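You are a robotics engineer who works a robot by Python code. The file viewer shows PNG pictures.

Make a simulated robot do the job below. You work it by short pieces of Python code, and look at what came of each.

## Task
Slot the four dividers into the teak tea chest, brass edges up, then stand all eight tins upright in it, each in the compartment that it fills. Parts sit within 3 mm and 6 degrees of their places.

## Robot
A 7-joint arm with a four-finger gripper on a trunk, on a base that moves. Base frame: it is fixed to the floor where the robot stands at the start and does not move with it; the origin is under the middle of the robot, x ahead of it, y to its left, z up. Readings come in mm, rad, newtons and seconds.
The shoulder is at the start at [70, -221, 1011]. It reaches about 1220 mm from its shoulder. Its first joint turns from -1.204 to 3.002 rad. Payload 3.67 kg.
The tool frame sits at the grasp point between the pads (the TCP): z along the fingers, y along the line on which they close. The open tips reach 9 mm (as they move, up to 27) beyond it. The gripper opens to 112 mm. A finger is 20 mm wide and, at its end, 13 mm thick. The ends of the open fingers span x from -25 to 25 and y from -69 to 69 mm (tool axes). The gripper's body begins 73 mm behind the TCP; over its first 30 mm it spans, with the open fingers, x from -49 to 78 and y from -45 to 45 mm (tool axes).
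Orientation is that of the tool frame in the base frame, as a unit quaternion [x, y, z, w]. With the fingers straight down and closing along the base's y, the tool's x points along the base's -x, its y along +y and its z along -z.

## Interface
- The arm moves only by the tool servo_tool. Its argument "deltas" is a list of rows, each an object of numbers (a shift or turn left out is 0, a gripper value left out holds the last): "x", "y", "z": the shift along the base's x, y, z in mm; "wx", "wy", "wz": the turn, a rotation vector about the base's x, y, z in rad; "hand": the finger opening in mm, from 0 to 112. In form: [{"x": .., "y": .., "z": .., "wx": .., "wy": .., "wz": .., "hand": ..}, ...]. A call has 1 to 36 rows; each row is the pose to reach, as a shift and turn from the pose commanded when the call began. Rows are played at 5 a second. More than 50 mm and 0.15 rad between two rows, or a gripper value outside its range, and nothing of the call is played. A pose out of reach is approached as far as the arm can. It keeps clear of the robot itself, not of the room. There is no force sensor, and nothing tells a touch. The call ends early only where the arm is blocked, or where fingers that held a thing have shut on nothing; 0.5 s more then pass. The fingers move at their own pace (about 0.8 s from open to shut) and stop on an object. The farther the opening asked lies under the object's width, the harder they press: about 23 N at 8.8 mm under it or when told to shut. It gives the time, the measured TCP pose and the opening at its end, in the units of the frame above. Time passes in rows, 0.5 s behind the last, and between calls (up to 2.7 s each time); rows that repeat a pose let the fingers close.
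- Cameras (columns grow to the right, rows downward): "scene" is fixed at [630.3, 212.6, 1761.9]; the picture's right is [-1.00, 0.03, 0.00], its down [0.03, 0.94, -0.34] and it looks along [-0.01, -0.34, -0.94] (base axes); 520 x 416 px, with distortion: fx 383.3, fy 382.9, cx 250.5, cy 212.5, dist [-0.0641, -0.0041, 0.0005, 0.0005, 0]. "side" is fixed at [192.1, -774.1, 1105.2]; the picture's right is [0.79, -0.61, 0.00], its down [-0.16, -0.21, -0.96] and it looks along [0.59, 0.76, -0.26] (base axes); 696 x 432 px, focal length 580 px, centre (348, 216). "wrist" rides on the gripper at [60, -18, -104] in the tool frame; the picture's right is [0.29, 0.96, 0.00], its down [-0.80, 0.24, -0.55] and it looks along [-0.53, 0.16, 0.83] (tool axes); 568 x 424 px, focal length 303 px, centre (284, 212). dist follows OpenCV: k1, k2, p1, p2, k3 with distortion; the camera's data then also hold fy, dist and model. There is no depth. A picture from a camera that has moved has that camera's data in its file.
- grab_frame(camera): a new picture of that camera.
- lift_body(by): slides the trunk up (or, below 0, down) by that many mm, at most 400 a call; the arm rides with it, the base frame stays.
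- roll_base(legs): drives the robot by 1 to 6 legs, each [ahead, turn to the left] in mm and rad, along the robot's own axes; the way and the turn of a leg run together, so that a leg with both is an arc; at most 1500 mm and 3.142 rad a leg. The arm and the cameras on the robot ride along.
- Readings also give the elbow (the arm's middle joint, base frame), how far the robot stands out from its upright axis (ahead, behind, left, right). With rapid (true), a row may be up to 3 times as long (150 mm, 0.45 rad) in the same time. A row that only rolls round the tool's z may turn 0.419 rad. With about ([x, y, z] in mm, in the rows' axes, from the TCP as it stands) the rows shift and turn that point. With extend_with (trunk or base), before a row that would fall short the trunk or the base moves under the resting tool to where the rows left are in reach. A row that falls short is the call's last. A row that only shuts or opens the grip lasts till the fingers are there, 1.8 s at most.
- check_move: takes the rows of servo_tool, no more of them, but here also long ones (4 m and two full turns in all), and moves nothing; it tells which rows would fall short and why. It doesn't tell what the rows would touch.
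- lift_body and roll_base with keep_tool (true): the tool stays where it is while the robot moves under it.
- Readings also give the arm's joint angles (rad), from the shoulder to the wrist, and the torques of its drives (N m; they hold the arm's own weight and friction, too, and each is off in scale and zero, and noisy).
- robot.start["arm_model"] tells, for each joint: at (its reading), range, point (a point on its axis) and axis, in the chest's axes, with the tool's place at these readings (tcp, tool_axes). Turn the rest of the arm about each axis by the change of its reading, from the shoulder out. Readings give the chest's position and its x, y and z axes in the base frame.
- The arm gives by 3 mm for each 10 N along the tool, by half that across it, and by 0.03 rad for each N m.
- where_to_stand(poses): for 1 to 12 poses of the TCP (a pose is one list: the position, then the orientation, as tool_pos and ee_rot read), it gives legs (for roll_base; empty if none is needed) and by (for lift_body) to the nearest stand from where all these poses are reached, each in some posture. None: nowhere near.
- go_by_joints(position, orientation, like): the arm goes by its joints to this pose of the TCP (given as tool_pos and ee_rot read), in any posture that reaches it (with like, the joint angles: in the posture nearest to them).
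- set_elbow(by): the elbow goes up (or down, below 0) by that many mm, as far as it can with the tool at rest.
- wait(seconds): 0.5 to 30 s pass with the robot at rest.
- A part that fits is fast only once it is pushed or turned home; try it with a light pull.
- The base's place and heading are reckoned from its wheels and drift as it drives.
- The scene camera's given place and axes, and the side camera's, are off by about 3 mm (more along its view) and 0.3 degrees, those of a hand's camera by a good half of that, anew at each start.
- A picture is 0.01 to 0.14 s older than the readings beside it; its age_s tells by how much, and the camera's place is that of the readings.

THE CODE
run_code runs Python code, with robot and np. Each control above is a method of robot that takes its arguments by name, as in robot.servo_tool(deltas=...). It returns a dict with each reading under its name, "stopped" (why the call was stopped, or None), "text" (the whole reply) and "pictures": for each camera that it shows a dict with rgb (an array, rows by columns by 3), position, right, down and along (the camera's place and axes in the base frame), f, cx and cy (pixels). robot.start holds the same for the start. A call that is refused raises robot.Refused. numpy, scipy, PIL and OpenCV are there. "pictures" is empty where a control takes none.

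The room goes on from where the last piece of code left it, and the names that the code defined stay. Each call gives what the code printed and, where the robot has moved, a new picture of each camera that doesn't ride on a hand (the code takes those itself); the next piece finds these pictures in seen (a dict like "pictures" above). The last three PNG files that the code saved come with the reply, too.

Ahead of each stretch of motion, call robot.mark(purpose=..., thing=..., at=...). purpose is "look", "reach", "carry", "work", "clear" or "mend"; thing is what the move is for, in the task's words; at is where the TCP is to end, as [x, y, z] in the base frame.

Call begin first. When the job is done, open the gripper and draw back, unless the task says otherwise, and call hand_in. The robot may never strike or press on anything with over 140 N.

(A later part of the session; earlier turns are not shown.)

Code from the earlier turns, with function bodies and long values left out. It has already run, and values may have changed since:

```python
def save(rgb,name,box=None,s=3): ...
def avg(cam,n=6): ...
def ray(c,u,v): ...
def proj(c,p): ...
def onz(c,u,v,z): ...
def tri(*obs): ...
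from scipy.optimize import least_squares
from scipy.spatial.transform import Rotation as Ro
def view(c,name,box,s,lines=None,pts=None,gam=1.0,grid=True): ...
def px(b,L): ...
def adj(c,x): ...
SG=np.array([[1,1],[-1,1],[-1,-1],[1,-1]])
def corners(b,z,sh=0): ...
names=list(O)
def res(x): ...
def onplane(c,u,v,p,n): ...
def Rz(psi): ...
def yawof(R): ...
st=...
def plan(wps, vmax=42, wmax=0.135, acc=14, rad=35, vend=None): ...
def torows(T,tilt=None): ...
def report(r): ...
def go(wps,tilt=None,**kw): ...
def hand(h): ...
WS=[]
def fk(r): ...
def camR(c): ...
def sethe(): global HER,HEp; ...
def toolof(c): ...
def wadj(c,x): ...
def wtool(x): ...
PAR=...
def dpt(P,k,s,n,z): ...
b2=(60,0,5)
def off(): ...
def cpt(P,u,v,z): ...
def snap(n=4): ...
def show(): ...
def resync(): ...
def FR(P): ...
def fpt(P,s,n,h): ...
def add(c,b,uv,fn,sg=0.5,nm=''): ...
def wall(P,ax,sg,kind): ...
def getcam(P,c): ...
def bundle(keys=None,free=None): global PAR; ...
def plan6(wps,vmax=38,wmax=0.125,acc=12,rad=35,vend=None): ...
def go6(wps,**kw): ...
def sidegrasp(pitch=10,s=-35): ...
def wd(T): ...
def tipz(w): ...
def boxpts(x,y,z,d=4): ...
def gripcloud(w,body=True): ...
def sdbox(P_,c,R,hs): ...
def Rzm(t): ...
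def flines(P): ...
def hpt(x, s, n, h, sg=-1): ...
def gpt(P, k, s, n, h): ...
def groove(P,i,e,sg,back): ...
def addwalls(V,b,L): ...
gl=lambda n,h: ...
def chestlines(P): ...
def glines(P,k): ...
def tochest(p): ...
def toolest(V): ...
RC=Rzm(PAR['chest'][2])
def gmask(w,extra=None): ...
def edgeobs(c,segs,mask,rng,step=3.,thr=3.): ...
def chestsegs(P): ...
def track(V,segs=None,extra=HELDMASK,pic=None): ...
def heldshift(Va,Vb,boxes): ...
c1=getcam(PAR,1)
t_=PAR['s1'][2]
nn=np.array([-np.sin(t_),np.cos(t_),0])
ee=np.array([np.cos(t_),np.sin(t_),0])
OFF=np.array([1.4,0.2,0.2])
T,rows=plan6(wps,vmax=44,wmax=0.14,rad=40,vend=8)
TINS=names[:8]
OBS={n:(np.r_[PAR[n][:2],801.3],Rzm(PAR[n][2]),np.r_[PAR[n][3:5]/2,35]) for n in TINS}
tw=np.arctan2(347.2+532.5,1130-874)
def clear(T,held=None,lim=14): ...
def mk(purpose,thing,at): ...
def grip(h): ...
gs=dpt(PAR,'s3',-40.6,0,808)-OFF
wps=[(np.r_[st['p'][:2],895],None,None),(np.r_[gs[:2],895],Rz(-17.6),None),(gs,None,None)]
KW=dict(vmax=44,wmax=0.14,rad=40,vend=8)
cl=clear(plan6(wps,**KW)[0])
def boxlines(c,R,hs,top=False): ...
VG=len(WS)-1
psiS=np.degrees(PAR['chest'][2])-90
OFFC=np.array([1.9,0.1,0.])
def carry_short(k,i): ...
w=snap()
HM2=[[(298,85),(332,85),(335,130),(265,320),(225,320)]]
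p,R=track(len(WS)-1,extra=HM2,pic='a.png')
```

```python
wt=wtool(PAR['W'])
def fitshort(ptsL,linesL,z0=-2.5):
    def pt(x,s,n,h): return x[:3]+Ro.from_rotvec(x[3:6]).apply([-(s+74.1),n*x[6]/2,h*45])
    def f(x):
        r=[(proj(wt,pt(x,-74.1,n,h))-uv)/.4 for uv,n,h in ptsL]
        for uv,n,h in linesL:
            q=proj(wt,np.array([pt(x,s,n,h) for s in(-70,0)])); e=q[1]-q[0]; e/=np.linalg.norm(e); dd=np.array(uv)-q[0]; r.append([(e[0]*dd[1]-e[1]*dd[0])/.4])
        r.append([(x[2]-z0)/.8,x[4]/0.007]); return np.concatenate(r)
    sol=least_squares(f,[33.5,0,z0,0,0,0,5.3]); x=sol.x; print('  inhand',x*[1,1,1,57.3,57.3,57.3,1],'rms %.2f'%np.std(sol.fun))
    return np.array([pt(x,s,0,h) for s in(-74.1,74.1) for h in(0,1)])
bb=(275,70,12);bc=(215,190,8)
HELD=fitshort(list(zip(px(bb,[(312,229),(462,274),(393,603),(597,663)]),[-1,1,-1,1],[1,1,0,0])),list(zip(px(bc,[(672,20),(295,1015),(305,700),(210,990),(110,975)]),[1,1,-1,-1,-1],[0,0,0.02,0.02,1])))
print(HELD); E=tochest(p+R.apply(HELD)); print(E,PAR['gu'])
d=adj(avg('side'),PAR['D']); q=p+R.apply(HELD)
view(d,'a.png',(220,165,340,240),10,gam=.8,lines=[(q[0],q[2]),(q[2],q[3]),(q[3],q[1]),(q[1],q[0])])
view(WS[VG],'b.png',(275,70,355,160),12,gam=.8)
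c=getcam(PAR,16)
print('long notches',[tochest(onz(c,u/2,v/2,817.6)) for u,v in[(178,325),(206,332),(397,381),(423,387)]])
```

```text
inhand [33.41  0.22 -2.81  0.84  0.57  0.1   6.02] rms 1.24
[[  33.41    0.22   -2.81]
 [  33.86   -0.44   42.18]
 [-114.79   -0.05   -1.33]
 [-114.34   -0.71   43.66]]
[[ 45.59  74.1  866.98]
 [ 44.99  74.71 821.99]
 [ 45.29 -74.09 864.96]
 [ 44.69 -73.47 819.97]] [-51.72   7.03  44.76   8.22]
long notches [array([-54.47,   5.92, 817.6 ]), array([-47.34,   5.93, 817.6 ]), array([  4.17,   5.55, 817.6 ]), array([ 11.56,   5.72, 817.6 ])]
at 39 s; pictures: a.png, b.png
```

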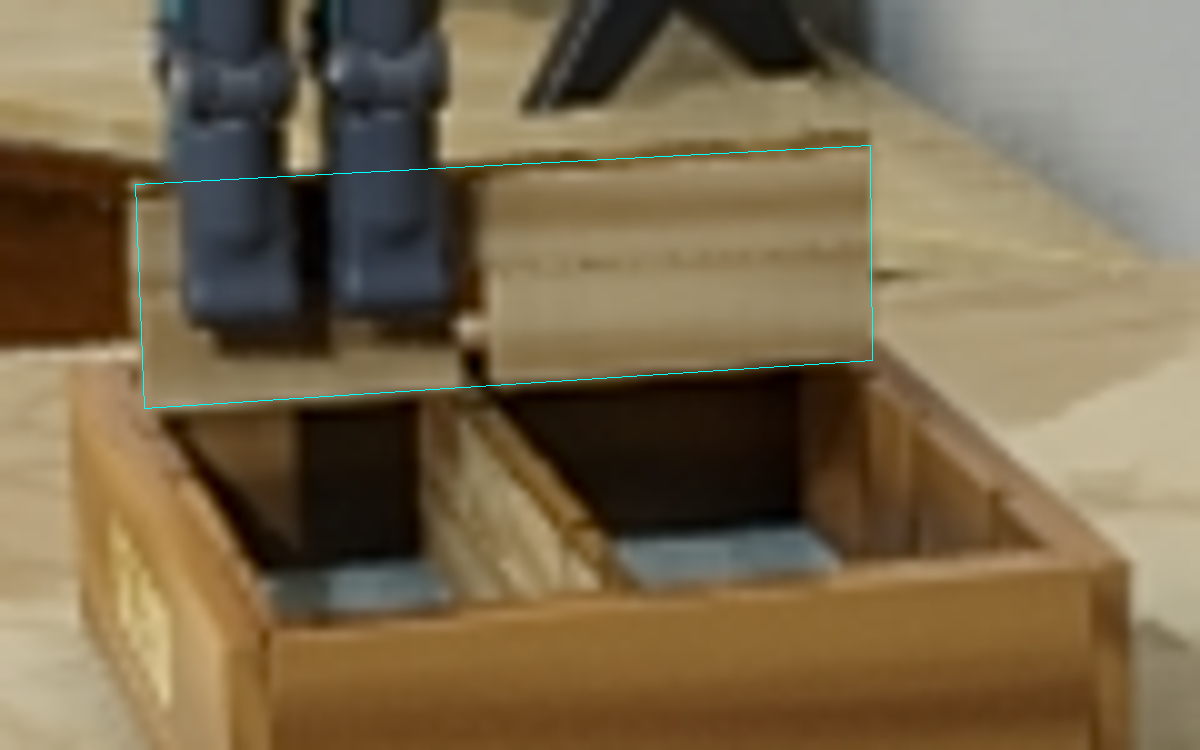

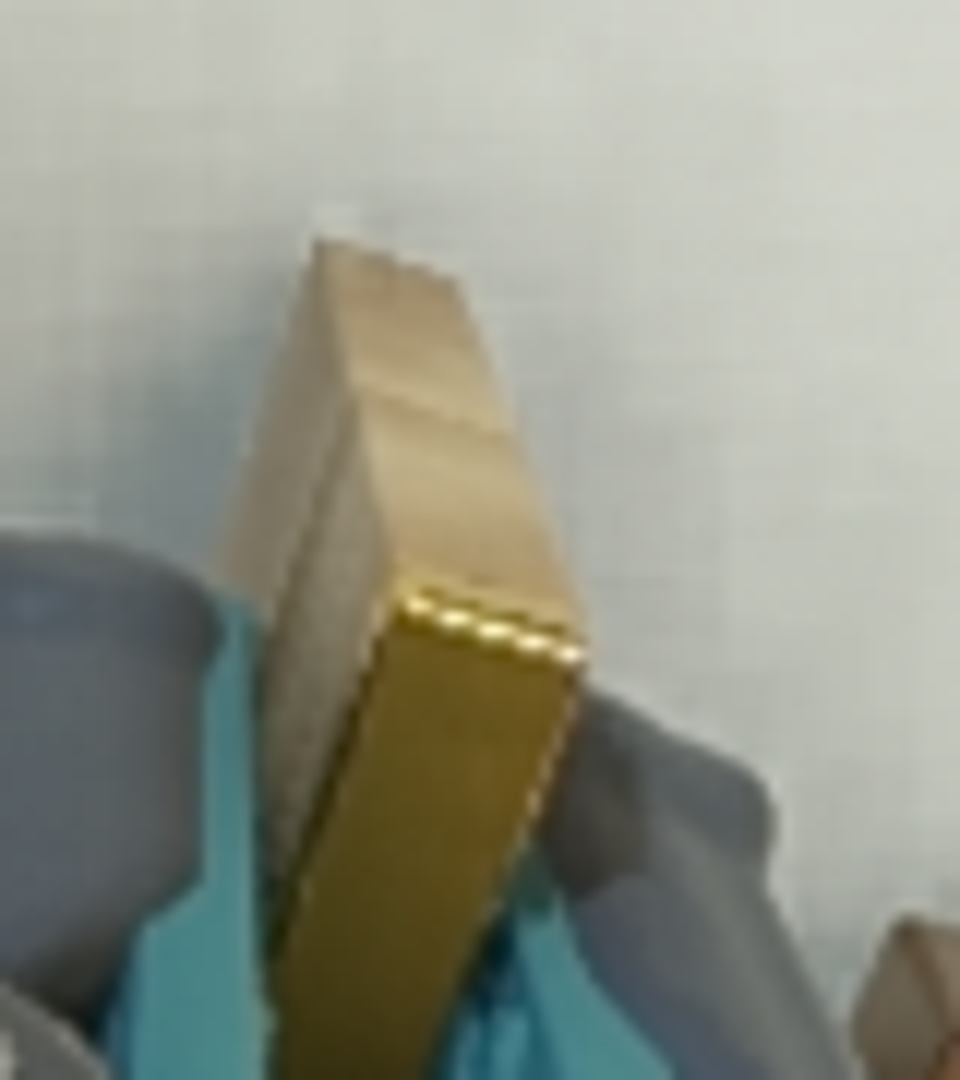

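```python
HELD=np.array([[33.4,.15,-2.7],[33.4,-.35,42.3],[-114.8,-.05,-2.7],[-114.8,-.55,42.3]])
def insert_short(du,dv,E0z):
    V0=len(WS)-1
    go6([(st['p']+RC@[du,dv,817.3-5-E0z],None,None)],acc=4)
    snap(); p,R=track(len(WS)-1,extra=HM2); E=tochest(p+R.apply(HELD)); print(E)
    hs=heldshift(V0,len(WS)-1,[(306,114,320,130)]); print(hs)
    if p[2]-st['p'][2]<0.9 and max(abs(a)+abs(b) for a,b,c in hs)<=1:
        go6([(st['p']+[0,0,772.0-E[[1,3],2].mean()],None,None)],acc=6,vmax=12,vend=3)
        snap(); p,R=track(len(WS)-1,extra=HM2); E=tochest(p+R.apply(HELD)); print(E,heldshift(V0,len(WS)-1,[(306,114,320,130)]))
    view(WS[-1],'a.png',(0,0,568,424),2,gam=.7)
    d=adj(avg('side'),PAR['D']); view(d,'b.png',(215,170,345,270),8,gam=.8)
insert_short(-.3,-.15,821.9)
```

```text
t 39.6 pos [720.5 231.  854.5] err [0.6  0.51 0.1 ] yaw -18.64 roterr(deg) [0.13 0.09 0.11] w 6.1 stopped None
   q [1.988, 0.026, 1.161, 1.459, 2.056, 1.257, -1.548] tau [44.06, 5.34, 17.82, -8.66, -0.29, -0.03, 0.28] base [-2.0, -0.2, 0.0] [-0.7, 0.4, 1009.9]
   rows 4 rot err [0.13 0.09 0.11]
  track 17 n 145 med|e| 0.30 [ 0.37  0.11  0.39  0.12  0.01 -0.16] tool-cmd [2.04 0.33 0.17]
[[ 44.85  73.78 857.41]
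 [ 44.44  73.97 812.41]
 [ 44.68 -74.42 856.78]
 [ 44.27 -74.23 811.78]]
[(0, 0, 1.0)]
t 41.2 pos [720.7 230.3 815.4] err [ 0.8  -0.19  1.1 ] yaw -18.64 roterr(deg) [0.13 0.09 0.11] w 6.1 stopped None
   q [1.948, 0.019, 1.136, 1.466, 2.021, 1.216, -1.534] tau [45.49, 4.29, 16.95, -8.28, -0.14, -0.17, 0.29] base [-2.0, -0.2, 0.0] [-0.7, 0.4, 1010.0]
   rows 7 rot err [0.13 0.09 0.11]
  track 18 n 95 med|e| 0.87 [-0.43  0.41  0.76  0.07  0.03 -0.12] tool-cmd [1.79 0.09 1.58]
[[ 44.59  73.95 818.65]
 [ 44.19  74.03 773.65]
 [ 44.24 -74.25 818.38]
 [ 43.84 -74.17 773.38]] [(0, 0, 0.59)]
at 41 s; pictures: scene, side, a.png, b.png
```

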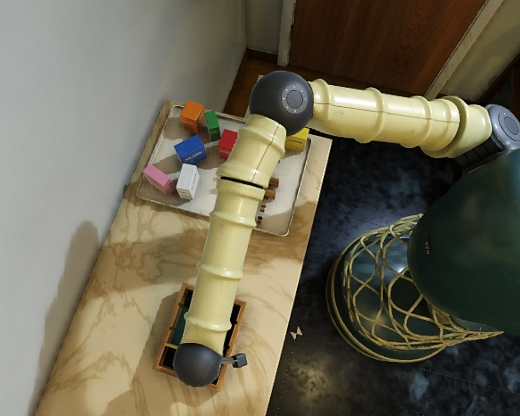

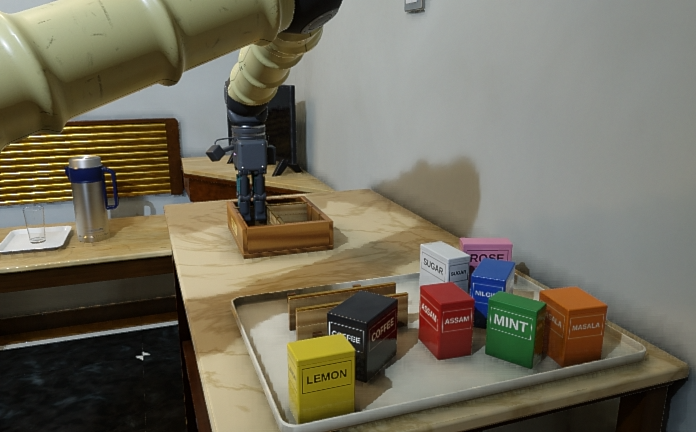

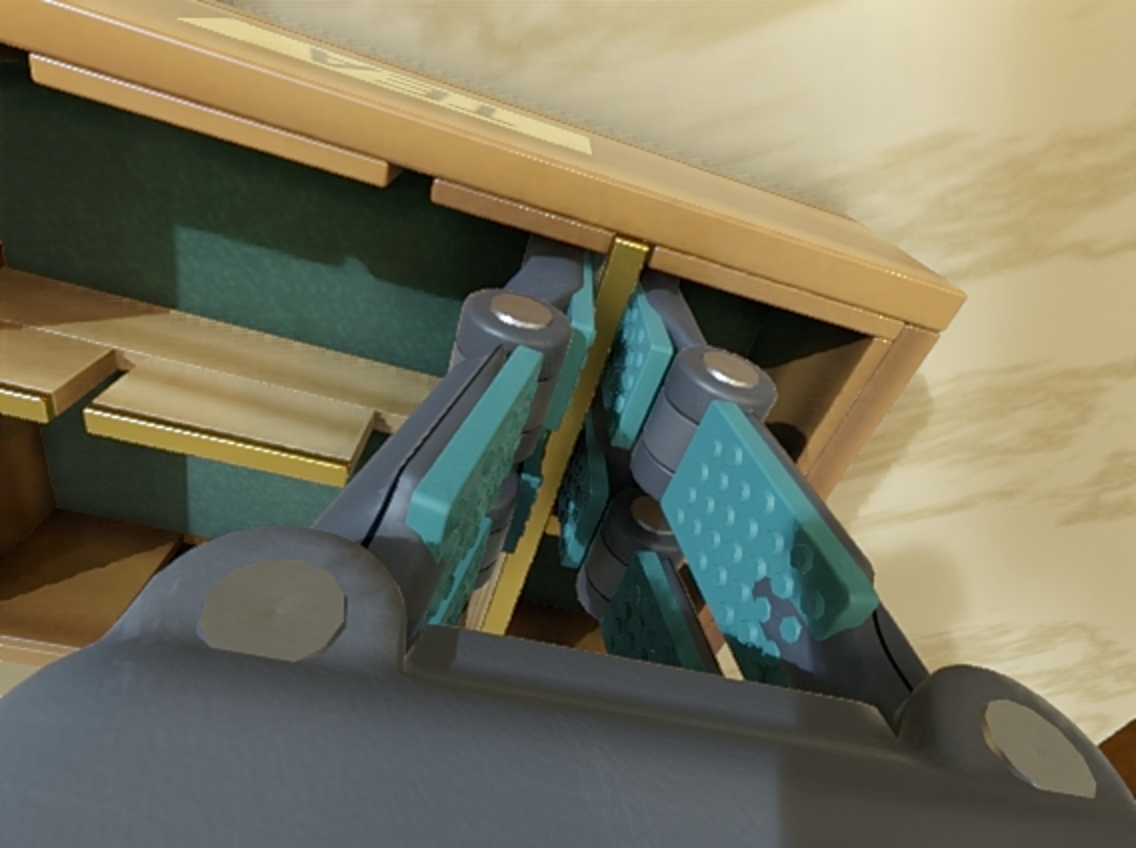

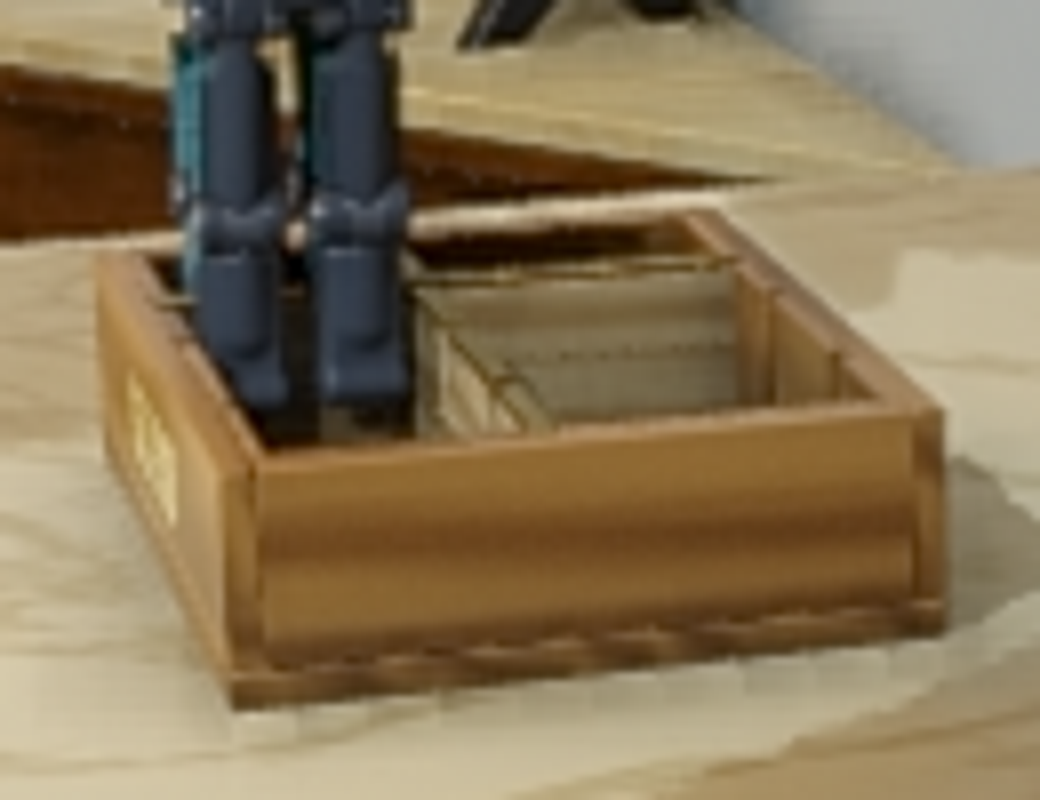

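```python
def fetch_short(k,iprev):
    OBS['c%d'%iprev]=(cpt(PAR,PAR['gu'][iprev],0,795),RC,np.array([2.7,74,22.5]))
    mk('clear','short divider',np.r_[st['p'][:2],885]); grip(22)
    gs=dpt(PAR,k,-40.6,0.5,808)-OFF
    wps=[(np.r_[st['p'][:2],890],None,None),(np.r_[gs[:2],890],Rz(-17.6),None),(gs,None,None)]
    cl=clear(plan6(wps,**KW)[0]); print(cl); assert min(cl.values())>3.5
    mk('reach','short divider',gs); go6(wps,**KW); snap(); show()
    r=grip(0); assert 5.5<r['width']<6.8; snap()
def hoverpics():
    w=snap(); show(); p,R=track(len(WS)-1,extra=HM2,pic='a.png')
    view(w,'b.png',(275,70,355,160),12,gam=.8)
    print(heldshift(16,len(WS)-1,[(306,114,320,130),(236,285,251,305)])); E=tochest(p+R.apply(HELD)); print(E,PAR['gu'])
    d=adj(avg('side'),PAR['D']); q=p+R.apply(HELD)
    view(d,'c.png',(220,165,340,240),10,gam=.8,lines=[(q[0],q[2]),(q[2],q[3]),(q[3],q[1]),(q[1],q[0])])
    return p,R
fetch_short('s2',2); carry_short('s2',1); p,R=hoverpics()
```

```text
t 41.8 width 21.8 err [ 0.1  -0.69 -0.5 ] None
{'g:wv1': 4.5, 'g:L': 5.1, 'g:c2': 7.9, 'g:s1': 11.4, 'g:s2': 7.8}
t 45.9 pos [ 579.4 -199.1  808.3] err [ 1.23 -0.87  0.5 ] yaw -17.72 roterr(deg) [ 0.11 -0.02 -0.12] w 21.8 stopped None
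   q [2.168, 0.88, 0.913, 2.224, 1.77, 1.215, -1.649] tau [31.37, -11.8, 17.08, -4.41, -0.11, 0.13, 0.13] base [-2.0, -0.2, 0.0] [-0.9, 0.1, 1010.0]
   rows 18 rot err [ 0.11 -0.02 -0.12]
  view 19 cmd [ 578.17 -198.23  807.8 ] -17.60 cam-cmd [ 1.81 -0.66  0.45] yaw -17.62 tilt [-0.05 -0.05] | fk-cmd [-0.19  1.05  1.51] yaw -17.65
t 46.7 width 6.2 err [ 1.43 -1.27  0.2 ] None
t 50.8 pos [708.5 194.3 863.7] err [ 0.77 -0.81 -0.3 ] yaw -18.64 roterr(deg) [0.02 0.11 0.11] w 6.2 stopped None
   q [2.021, 0.093, 1.15, 1.548, 2.059, 1.244, -1.539] tau [44.43, 5.58, 17.03, -8.14, -0.24, -0.21, 0.26] base [-2.0, -0.2, 0.0] [-0.7, 0.5, 1009.9]
   rows 19 rot err [0.02 0.11 0.11]
  view 21 cmd [707.73 195.11 864.  ] -18.75 cam-cmd [ 0.85  0.12 -0.31] yaw -18.63 tilt [-0.19  0.07] | fk-cmd [ 0.4  0.5 -0.4] yaw -18.74
  track 21 n 232 med|e| 0.40 [ 1.95  0.47  1.25  0.01  0.13 -0.13] tool-cmd [2.57 0.48 0.8 ]
[(-1, 0, 0.94), (0, 0, 0.95)]
[[  7.76  73.48 867.69]
 [  7.24  73.73 822.69]
 [  7.55 -74.72 866.84]
 [  7.02 -74.47 821.84]] [-51.72   7.03  44.76   8.22]
at 51 s; pictures: scene, side, a.png, b.png, c.png
```

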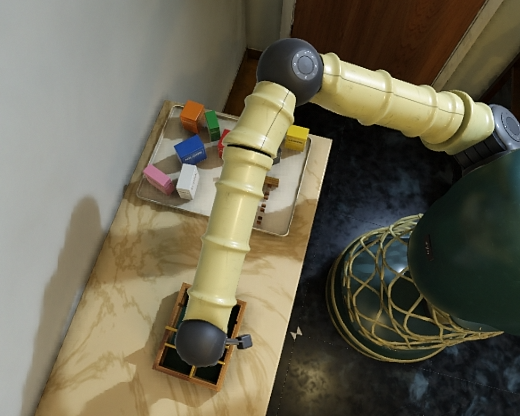

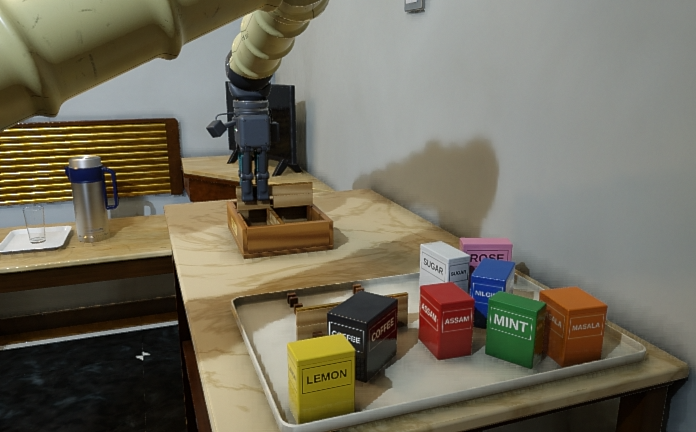

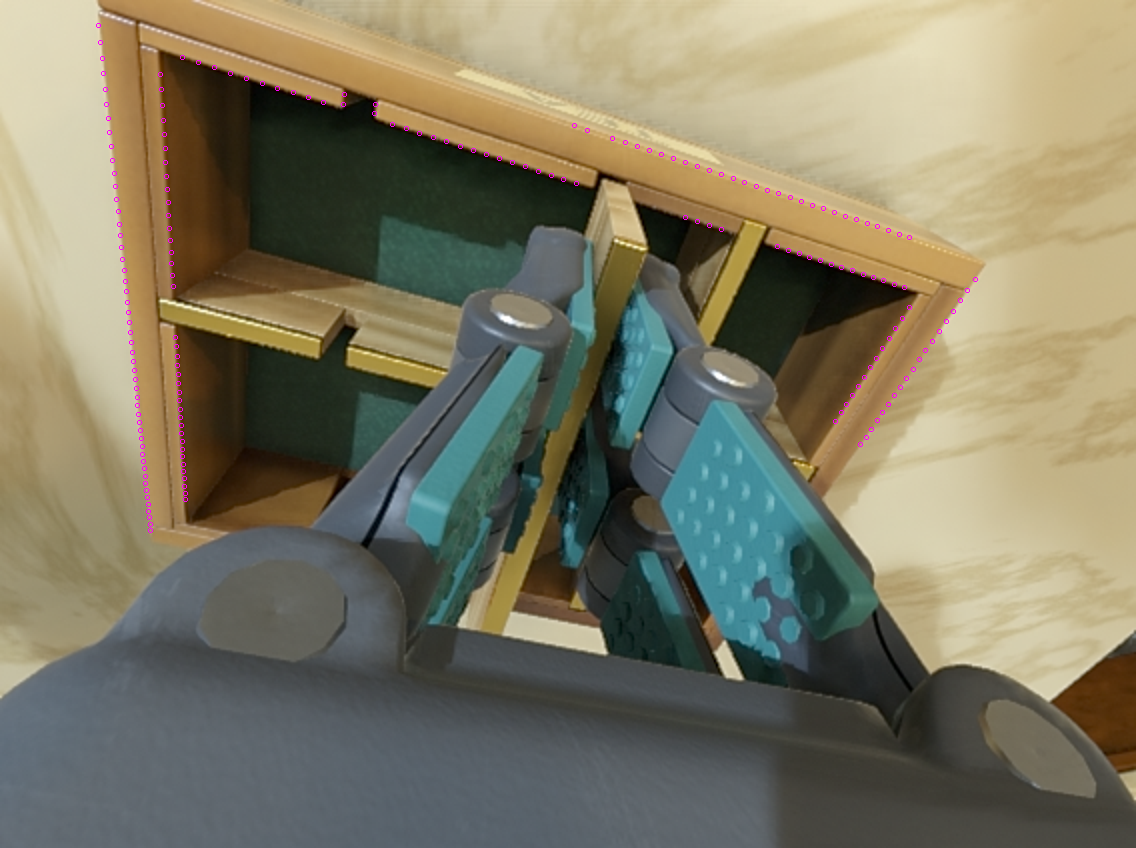

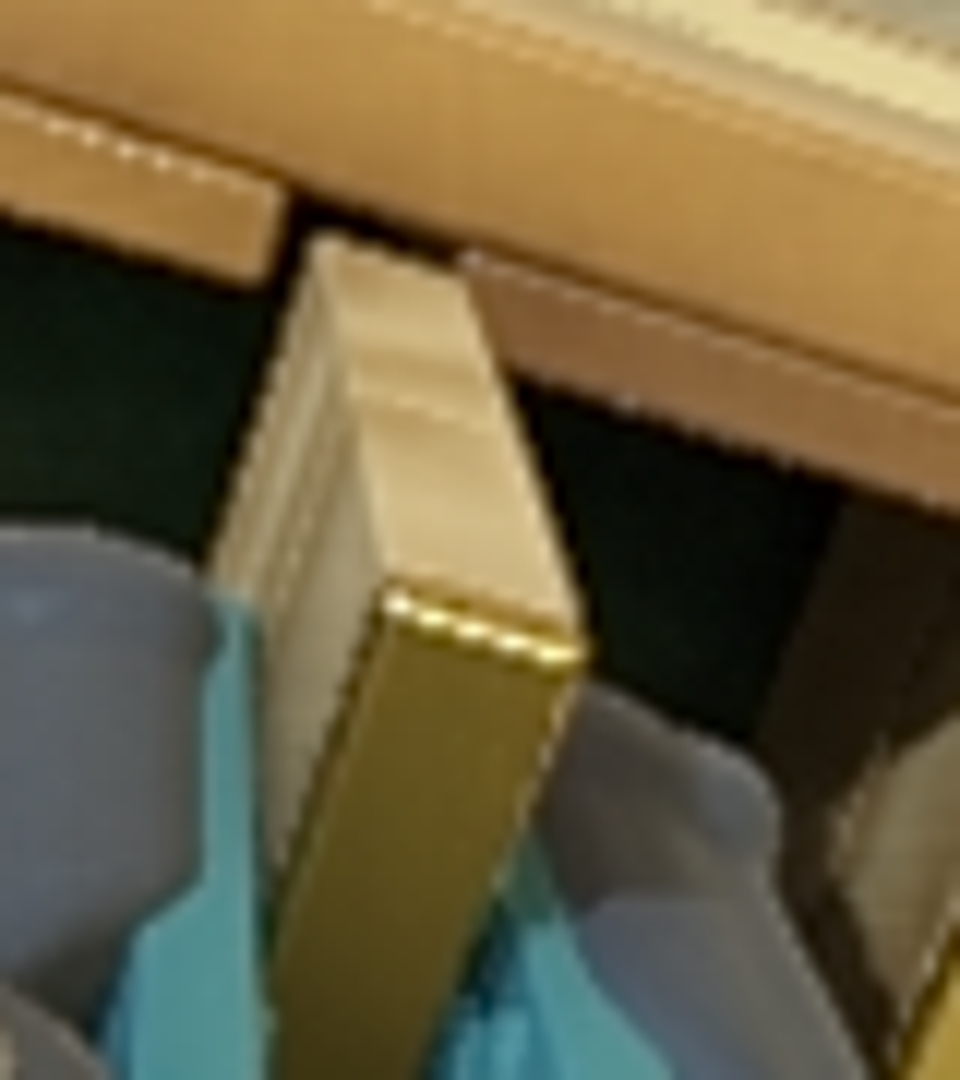

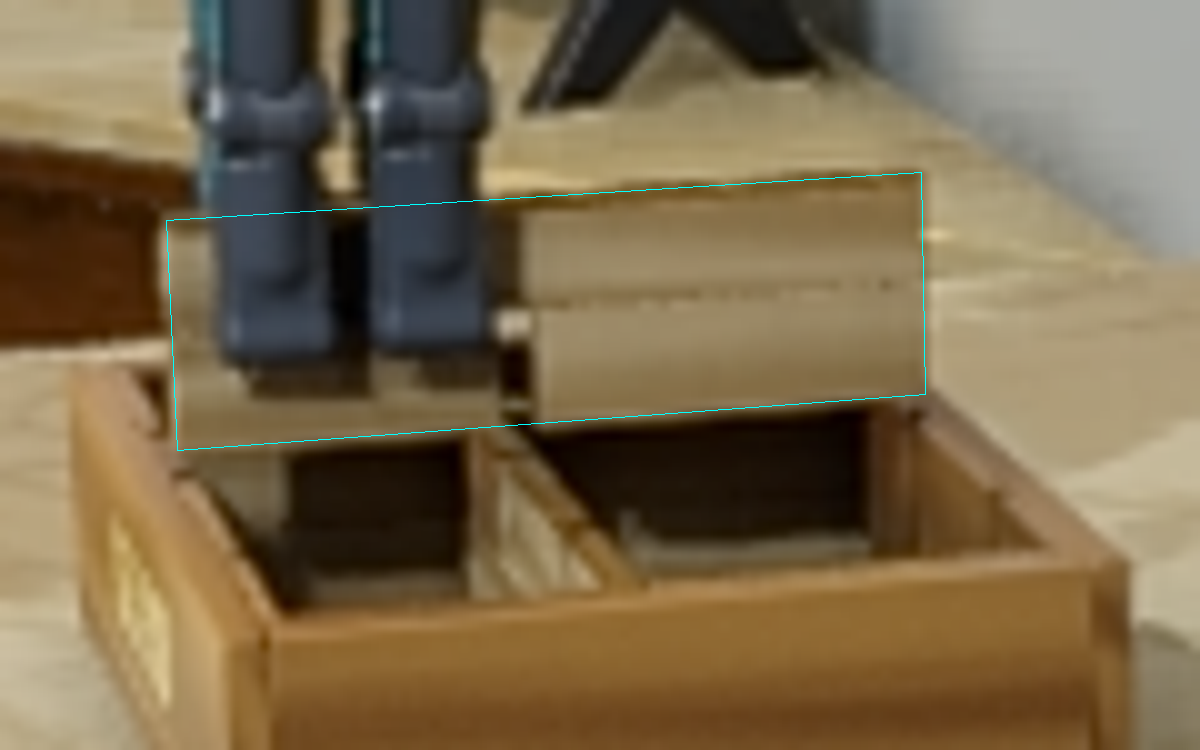

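```python
def insert_short(du,dv,E0z):
    V0=len(WS)-1
    go6([(st['p']+RC@[du,dv,-3],None,None),(st['p']+RC@[du,dv,817.3-5-E0z],None,None)],acc=4,rad=2)
    snap(); p,R=track(len(WS)-1,extra=HM2); E=tochest(p+R.apply(HELD)); print(E)
    hs=heldshift(V0,len(WS)-1,[(306,114,320,130)]); print(hs)
    if p[2]-st['p'][2]<1.4 and max(abs(a)+abs(b) for a,b,c in hs)<=1:
        go6([(np.r_[st['p'][:2],814.3],None,None)],acc=6,vmax=12,vend=3)
        snap(); p,R=track(len(WS)-1,extra=HM2); E=tochest(p+R.apply(HELD)); print(E,heldshift(V0,len(WS)-1,[(306,114,320,130)]))
    view(WS[-1],'a.png',(0,0,568,424),2,gam=.7)
    d=adj(avg('side'),PAR['D']); view(d,'b.png',(215,170,345,270),8,gam=.8)
insert_short(-.1,.3,821.9)
```

```text
t 52.1 pos [708.1 194.7 855.4] err [ 0.68 -0.41  1.  ] yaw -18.64 roterr(deg) [0.02 0.11 0.11] w 6.2 stopped None
   q [2.014, 0.091, 1.145, 1.552, 2.049, 1.234, -1.534] tau [44.33, 5.03, 18.19, -8.37, -0.06, 0.03, 0.07] base [-2.0, -0.2, 0.0] [-0.7, 0.4, 1010.0]
   rows 4 rot err [0.02 0.11 0.11]
  track 22 n 227 med|e| 0.42 [ 0.22  1.06  1.64  0.01  0.07 -0.02] tool-cmd [2.06 0.53 1.57]
[[  7.54  74.28 858.77]
 [  7.04  74.4  813.77]
 [  7.38 -73.92 858.36]
 [  6.88 -73.8  813.36]]
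[(0, 0, 0.99)]
at 52 s; pictures: scene, side, a.png, b.png
```

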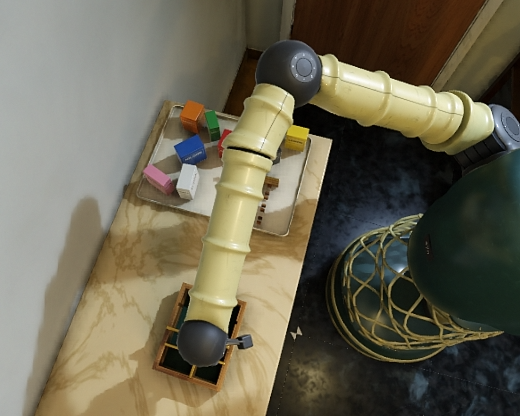

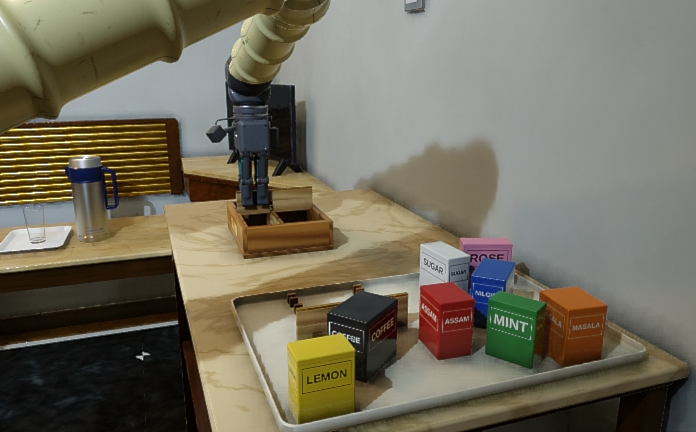

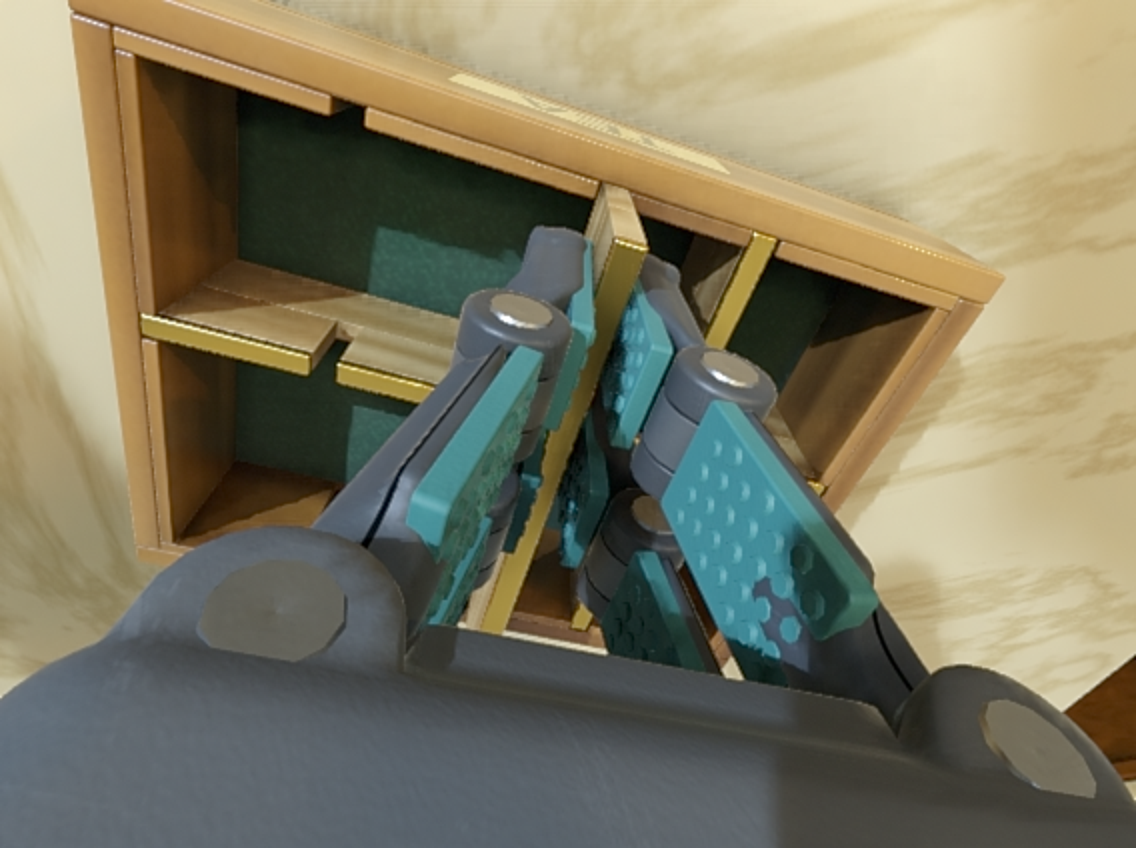

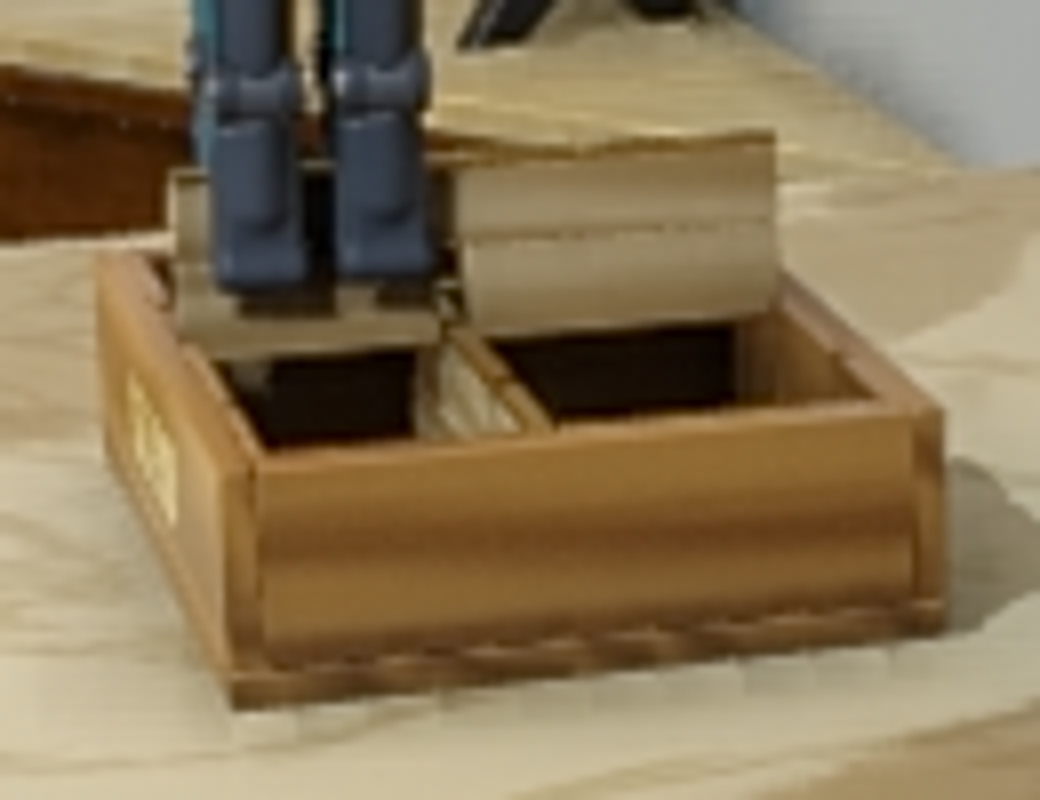

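```python
def home_short():
    V0=len(WS)-1
    go6([(np.r_[st['p'][:2],814.3],None,None)],acc=6,vmax=12,vend=3)
    snap(); p,R=track(len(WS)-1,extra=HM2); E=tochest(p+R.apply(HELD)); print(E,heldshift(V0,len(WS)-1,[(306,114,320,130)]))
    view(WS[-1],'a.png',(0,0,568,424),2,gam=.7)
    d=adj(avg('side'),PAR['D']); view(d,'b.png',(215,170,345,270),8,gam=.8)
home_short()
```

```text
t 53.6 pos [708.8 195.  815.1] err [ 1.38 -0.11  0.8 ] yaw -18.64 roterr(deg) [0.   0.   0.11] w 6.2 stopped None
   q [1.974, 0.082, 1.119, 1.559, 2.012, 1.194, -1.518] tau [43.09, 3.66, 17.41, -8.19, 0.06, -0.13, 0.25] base [-2.0, -0.2, 0.0] [-0.7, 0.3, 1009.9]
   rows 7 rot err [0.   0.   0.11]
  track 23 n 175 med|e| 0.53 [-0.24  1.52  0.79  0.11  0.03 -0.07] tool-cmd [2.21 0.68 1.82]
[[  7.72  74.19 818.93]
 [  7.29  74.33 773.93]
 [  7.55 -74.01 818.45]
 [  7.12 -73.87 773.45]] [(8, -8, 0.61)]
at 54 s; pictures: scene, side, a.png, b.png
```

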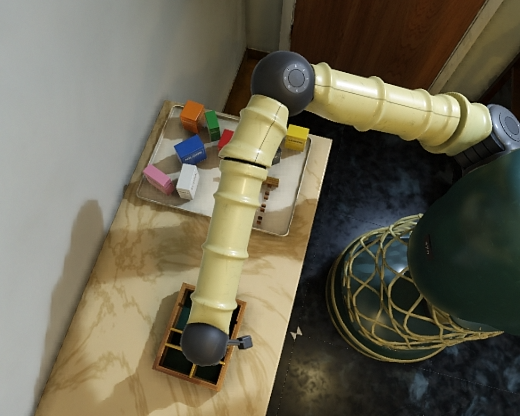

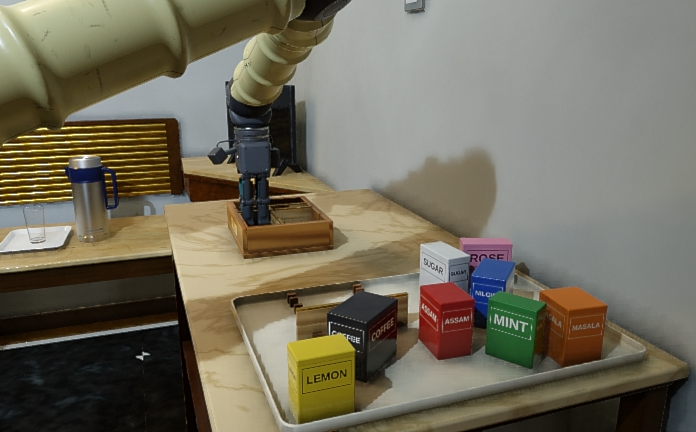

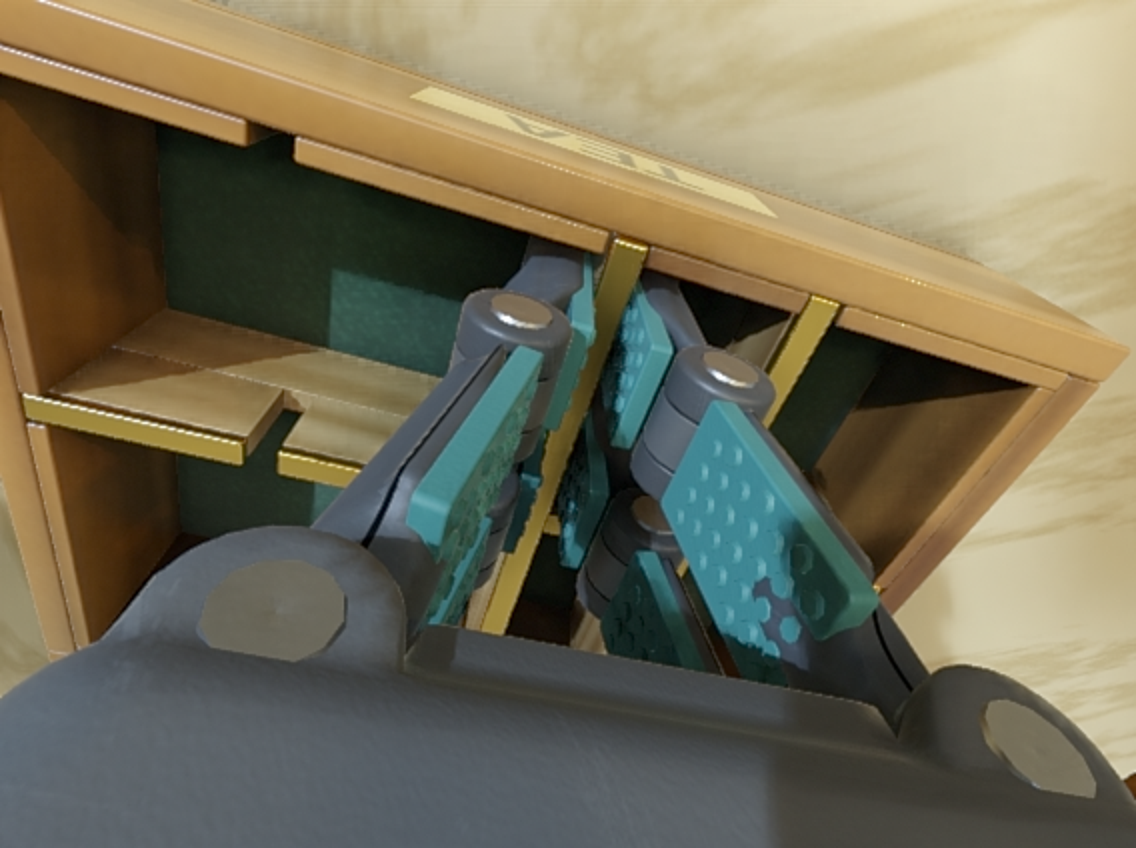

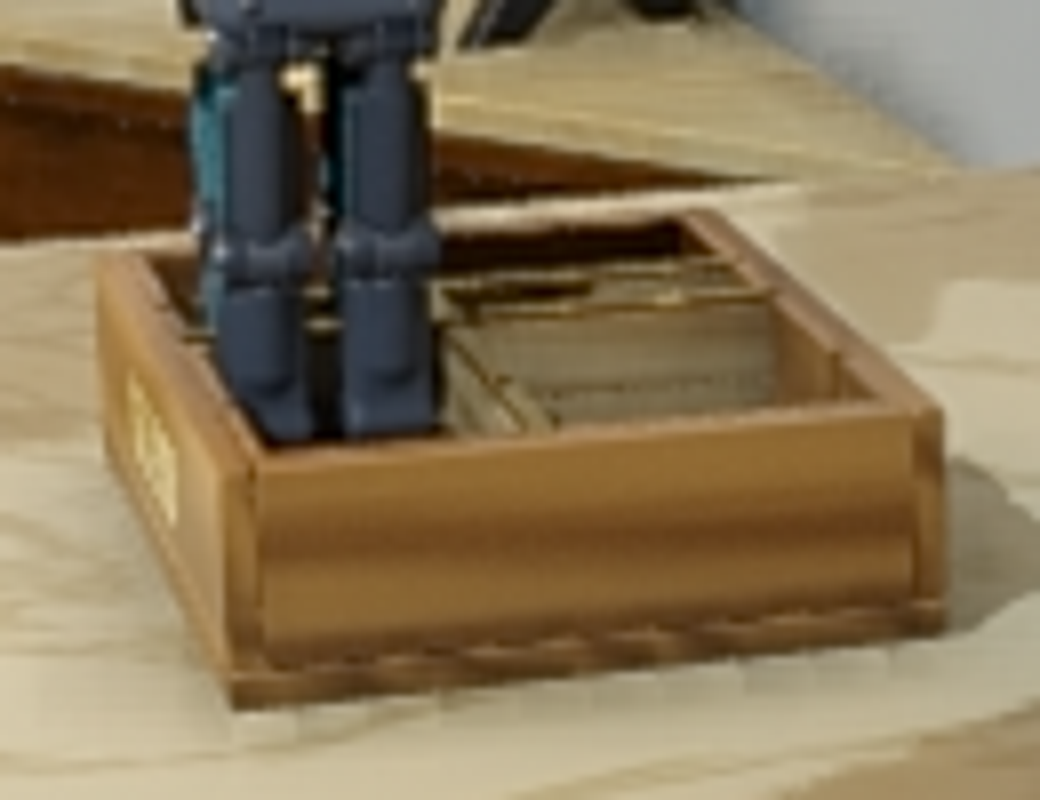

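```python
OFFC=np.array([2.1,0.45,0.])
fetch_short('s1',1); carry_short('s1',0); p,R=hoverpics()
```

```text
t 54.2 width 22.1 err [ 1.58 -0.11  0.4 ] None
{'g:wv1': 4.1, 'g:L': 5.5, 'g:c2': 11.2, 'g:c1': 8.1, 'g:black': 4.7, 'g:s1': 7.8}
t 58.1 pos [ 566.5 -235.7  808.5] err [-0.39 -1.64  0.7 ] yaw -17.61 roterr(deg) [-0.08  0.24 -0.01] w 22.1 stopped None
   q [2.204, 0.962, 0.873, 2.251, 1.754, 1.241, -1.7] tau [29.48, -13.8, 16.6, -3.16, -0.1, -0.19, 0.22] base [-2.0, -0.2, 0.0] [-0.6, -0.0, 1009.7]
   rows 18 rot err [-0.08  0.24 -0.01]
  view 24 cmd [ 566.89 -234.06  807.8 ] -17.60 cam-cmd [-0.25 -0.25 -0.53] yaw -17.72 tilt [-0.12  0.  ] | fk-cmd [-0.57 -0.13  0.6 ] yaw -17.64
t 58.9 width 6.0 err [-0.39 -0.24 -0.1 ] None
t 63.0 pos [690.  139.6 865.2] err [1.35 0.48 1.2 ] yaw -18.76 roterr(deg) [-0.09  0.13 -0.01] w 6.0 stopped None
   q [2.051, 0.199, 1.136, 1.681, 2.033, 1.227, -1.518] tau [42.36, 2.7, 18.33, -8.26, -0.16, 0.04, 0.21] base [-2.0, -0.2, 0.0] [0.2, -0.0, 1009.8]
   rows 19 rot err [-0.09  0.13 -0.01]
  view 26 cmd [688.65 139.12 864.  ] -18.75 cam-cmd [1.06 0.92 0.31] yaw -18.71 tilt [-0.17  0.01] | fk-cmd [1.85 0.25 1.66] yaw -18.83
  track 26 n 190 med|e| 0.45 [ 1.18  0.04  1.73  0.02 -0.03  0.03] tool-cmd [2.3  1.02 2.07]
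[(0, 2, 0.93), (0, 0, 0.97)]
[[-51.01  73.99 868.86]
 [-51.53  74.11 823.86]
 [-51.02 -74.21 868.48]
 [-51.54 -74.09 823.48]] [-51.72   7.03  44.76   8.22]
at 63 s; pictures: scene, side, a.png, b.png, c.png
```

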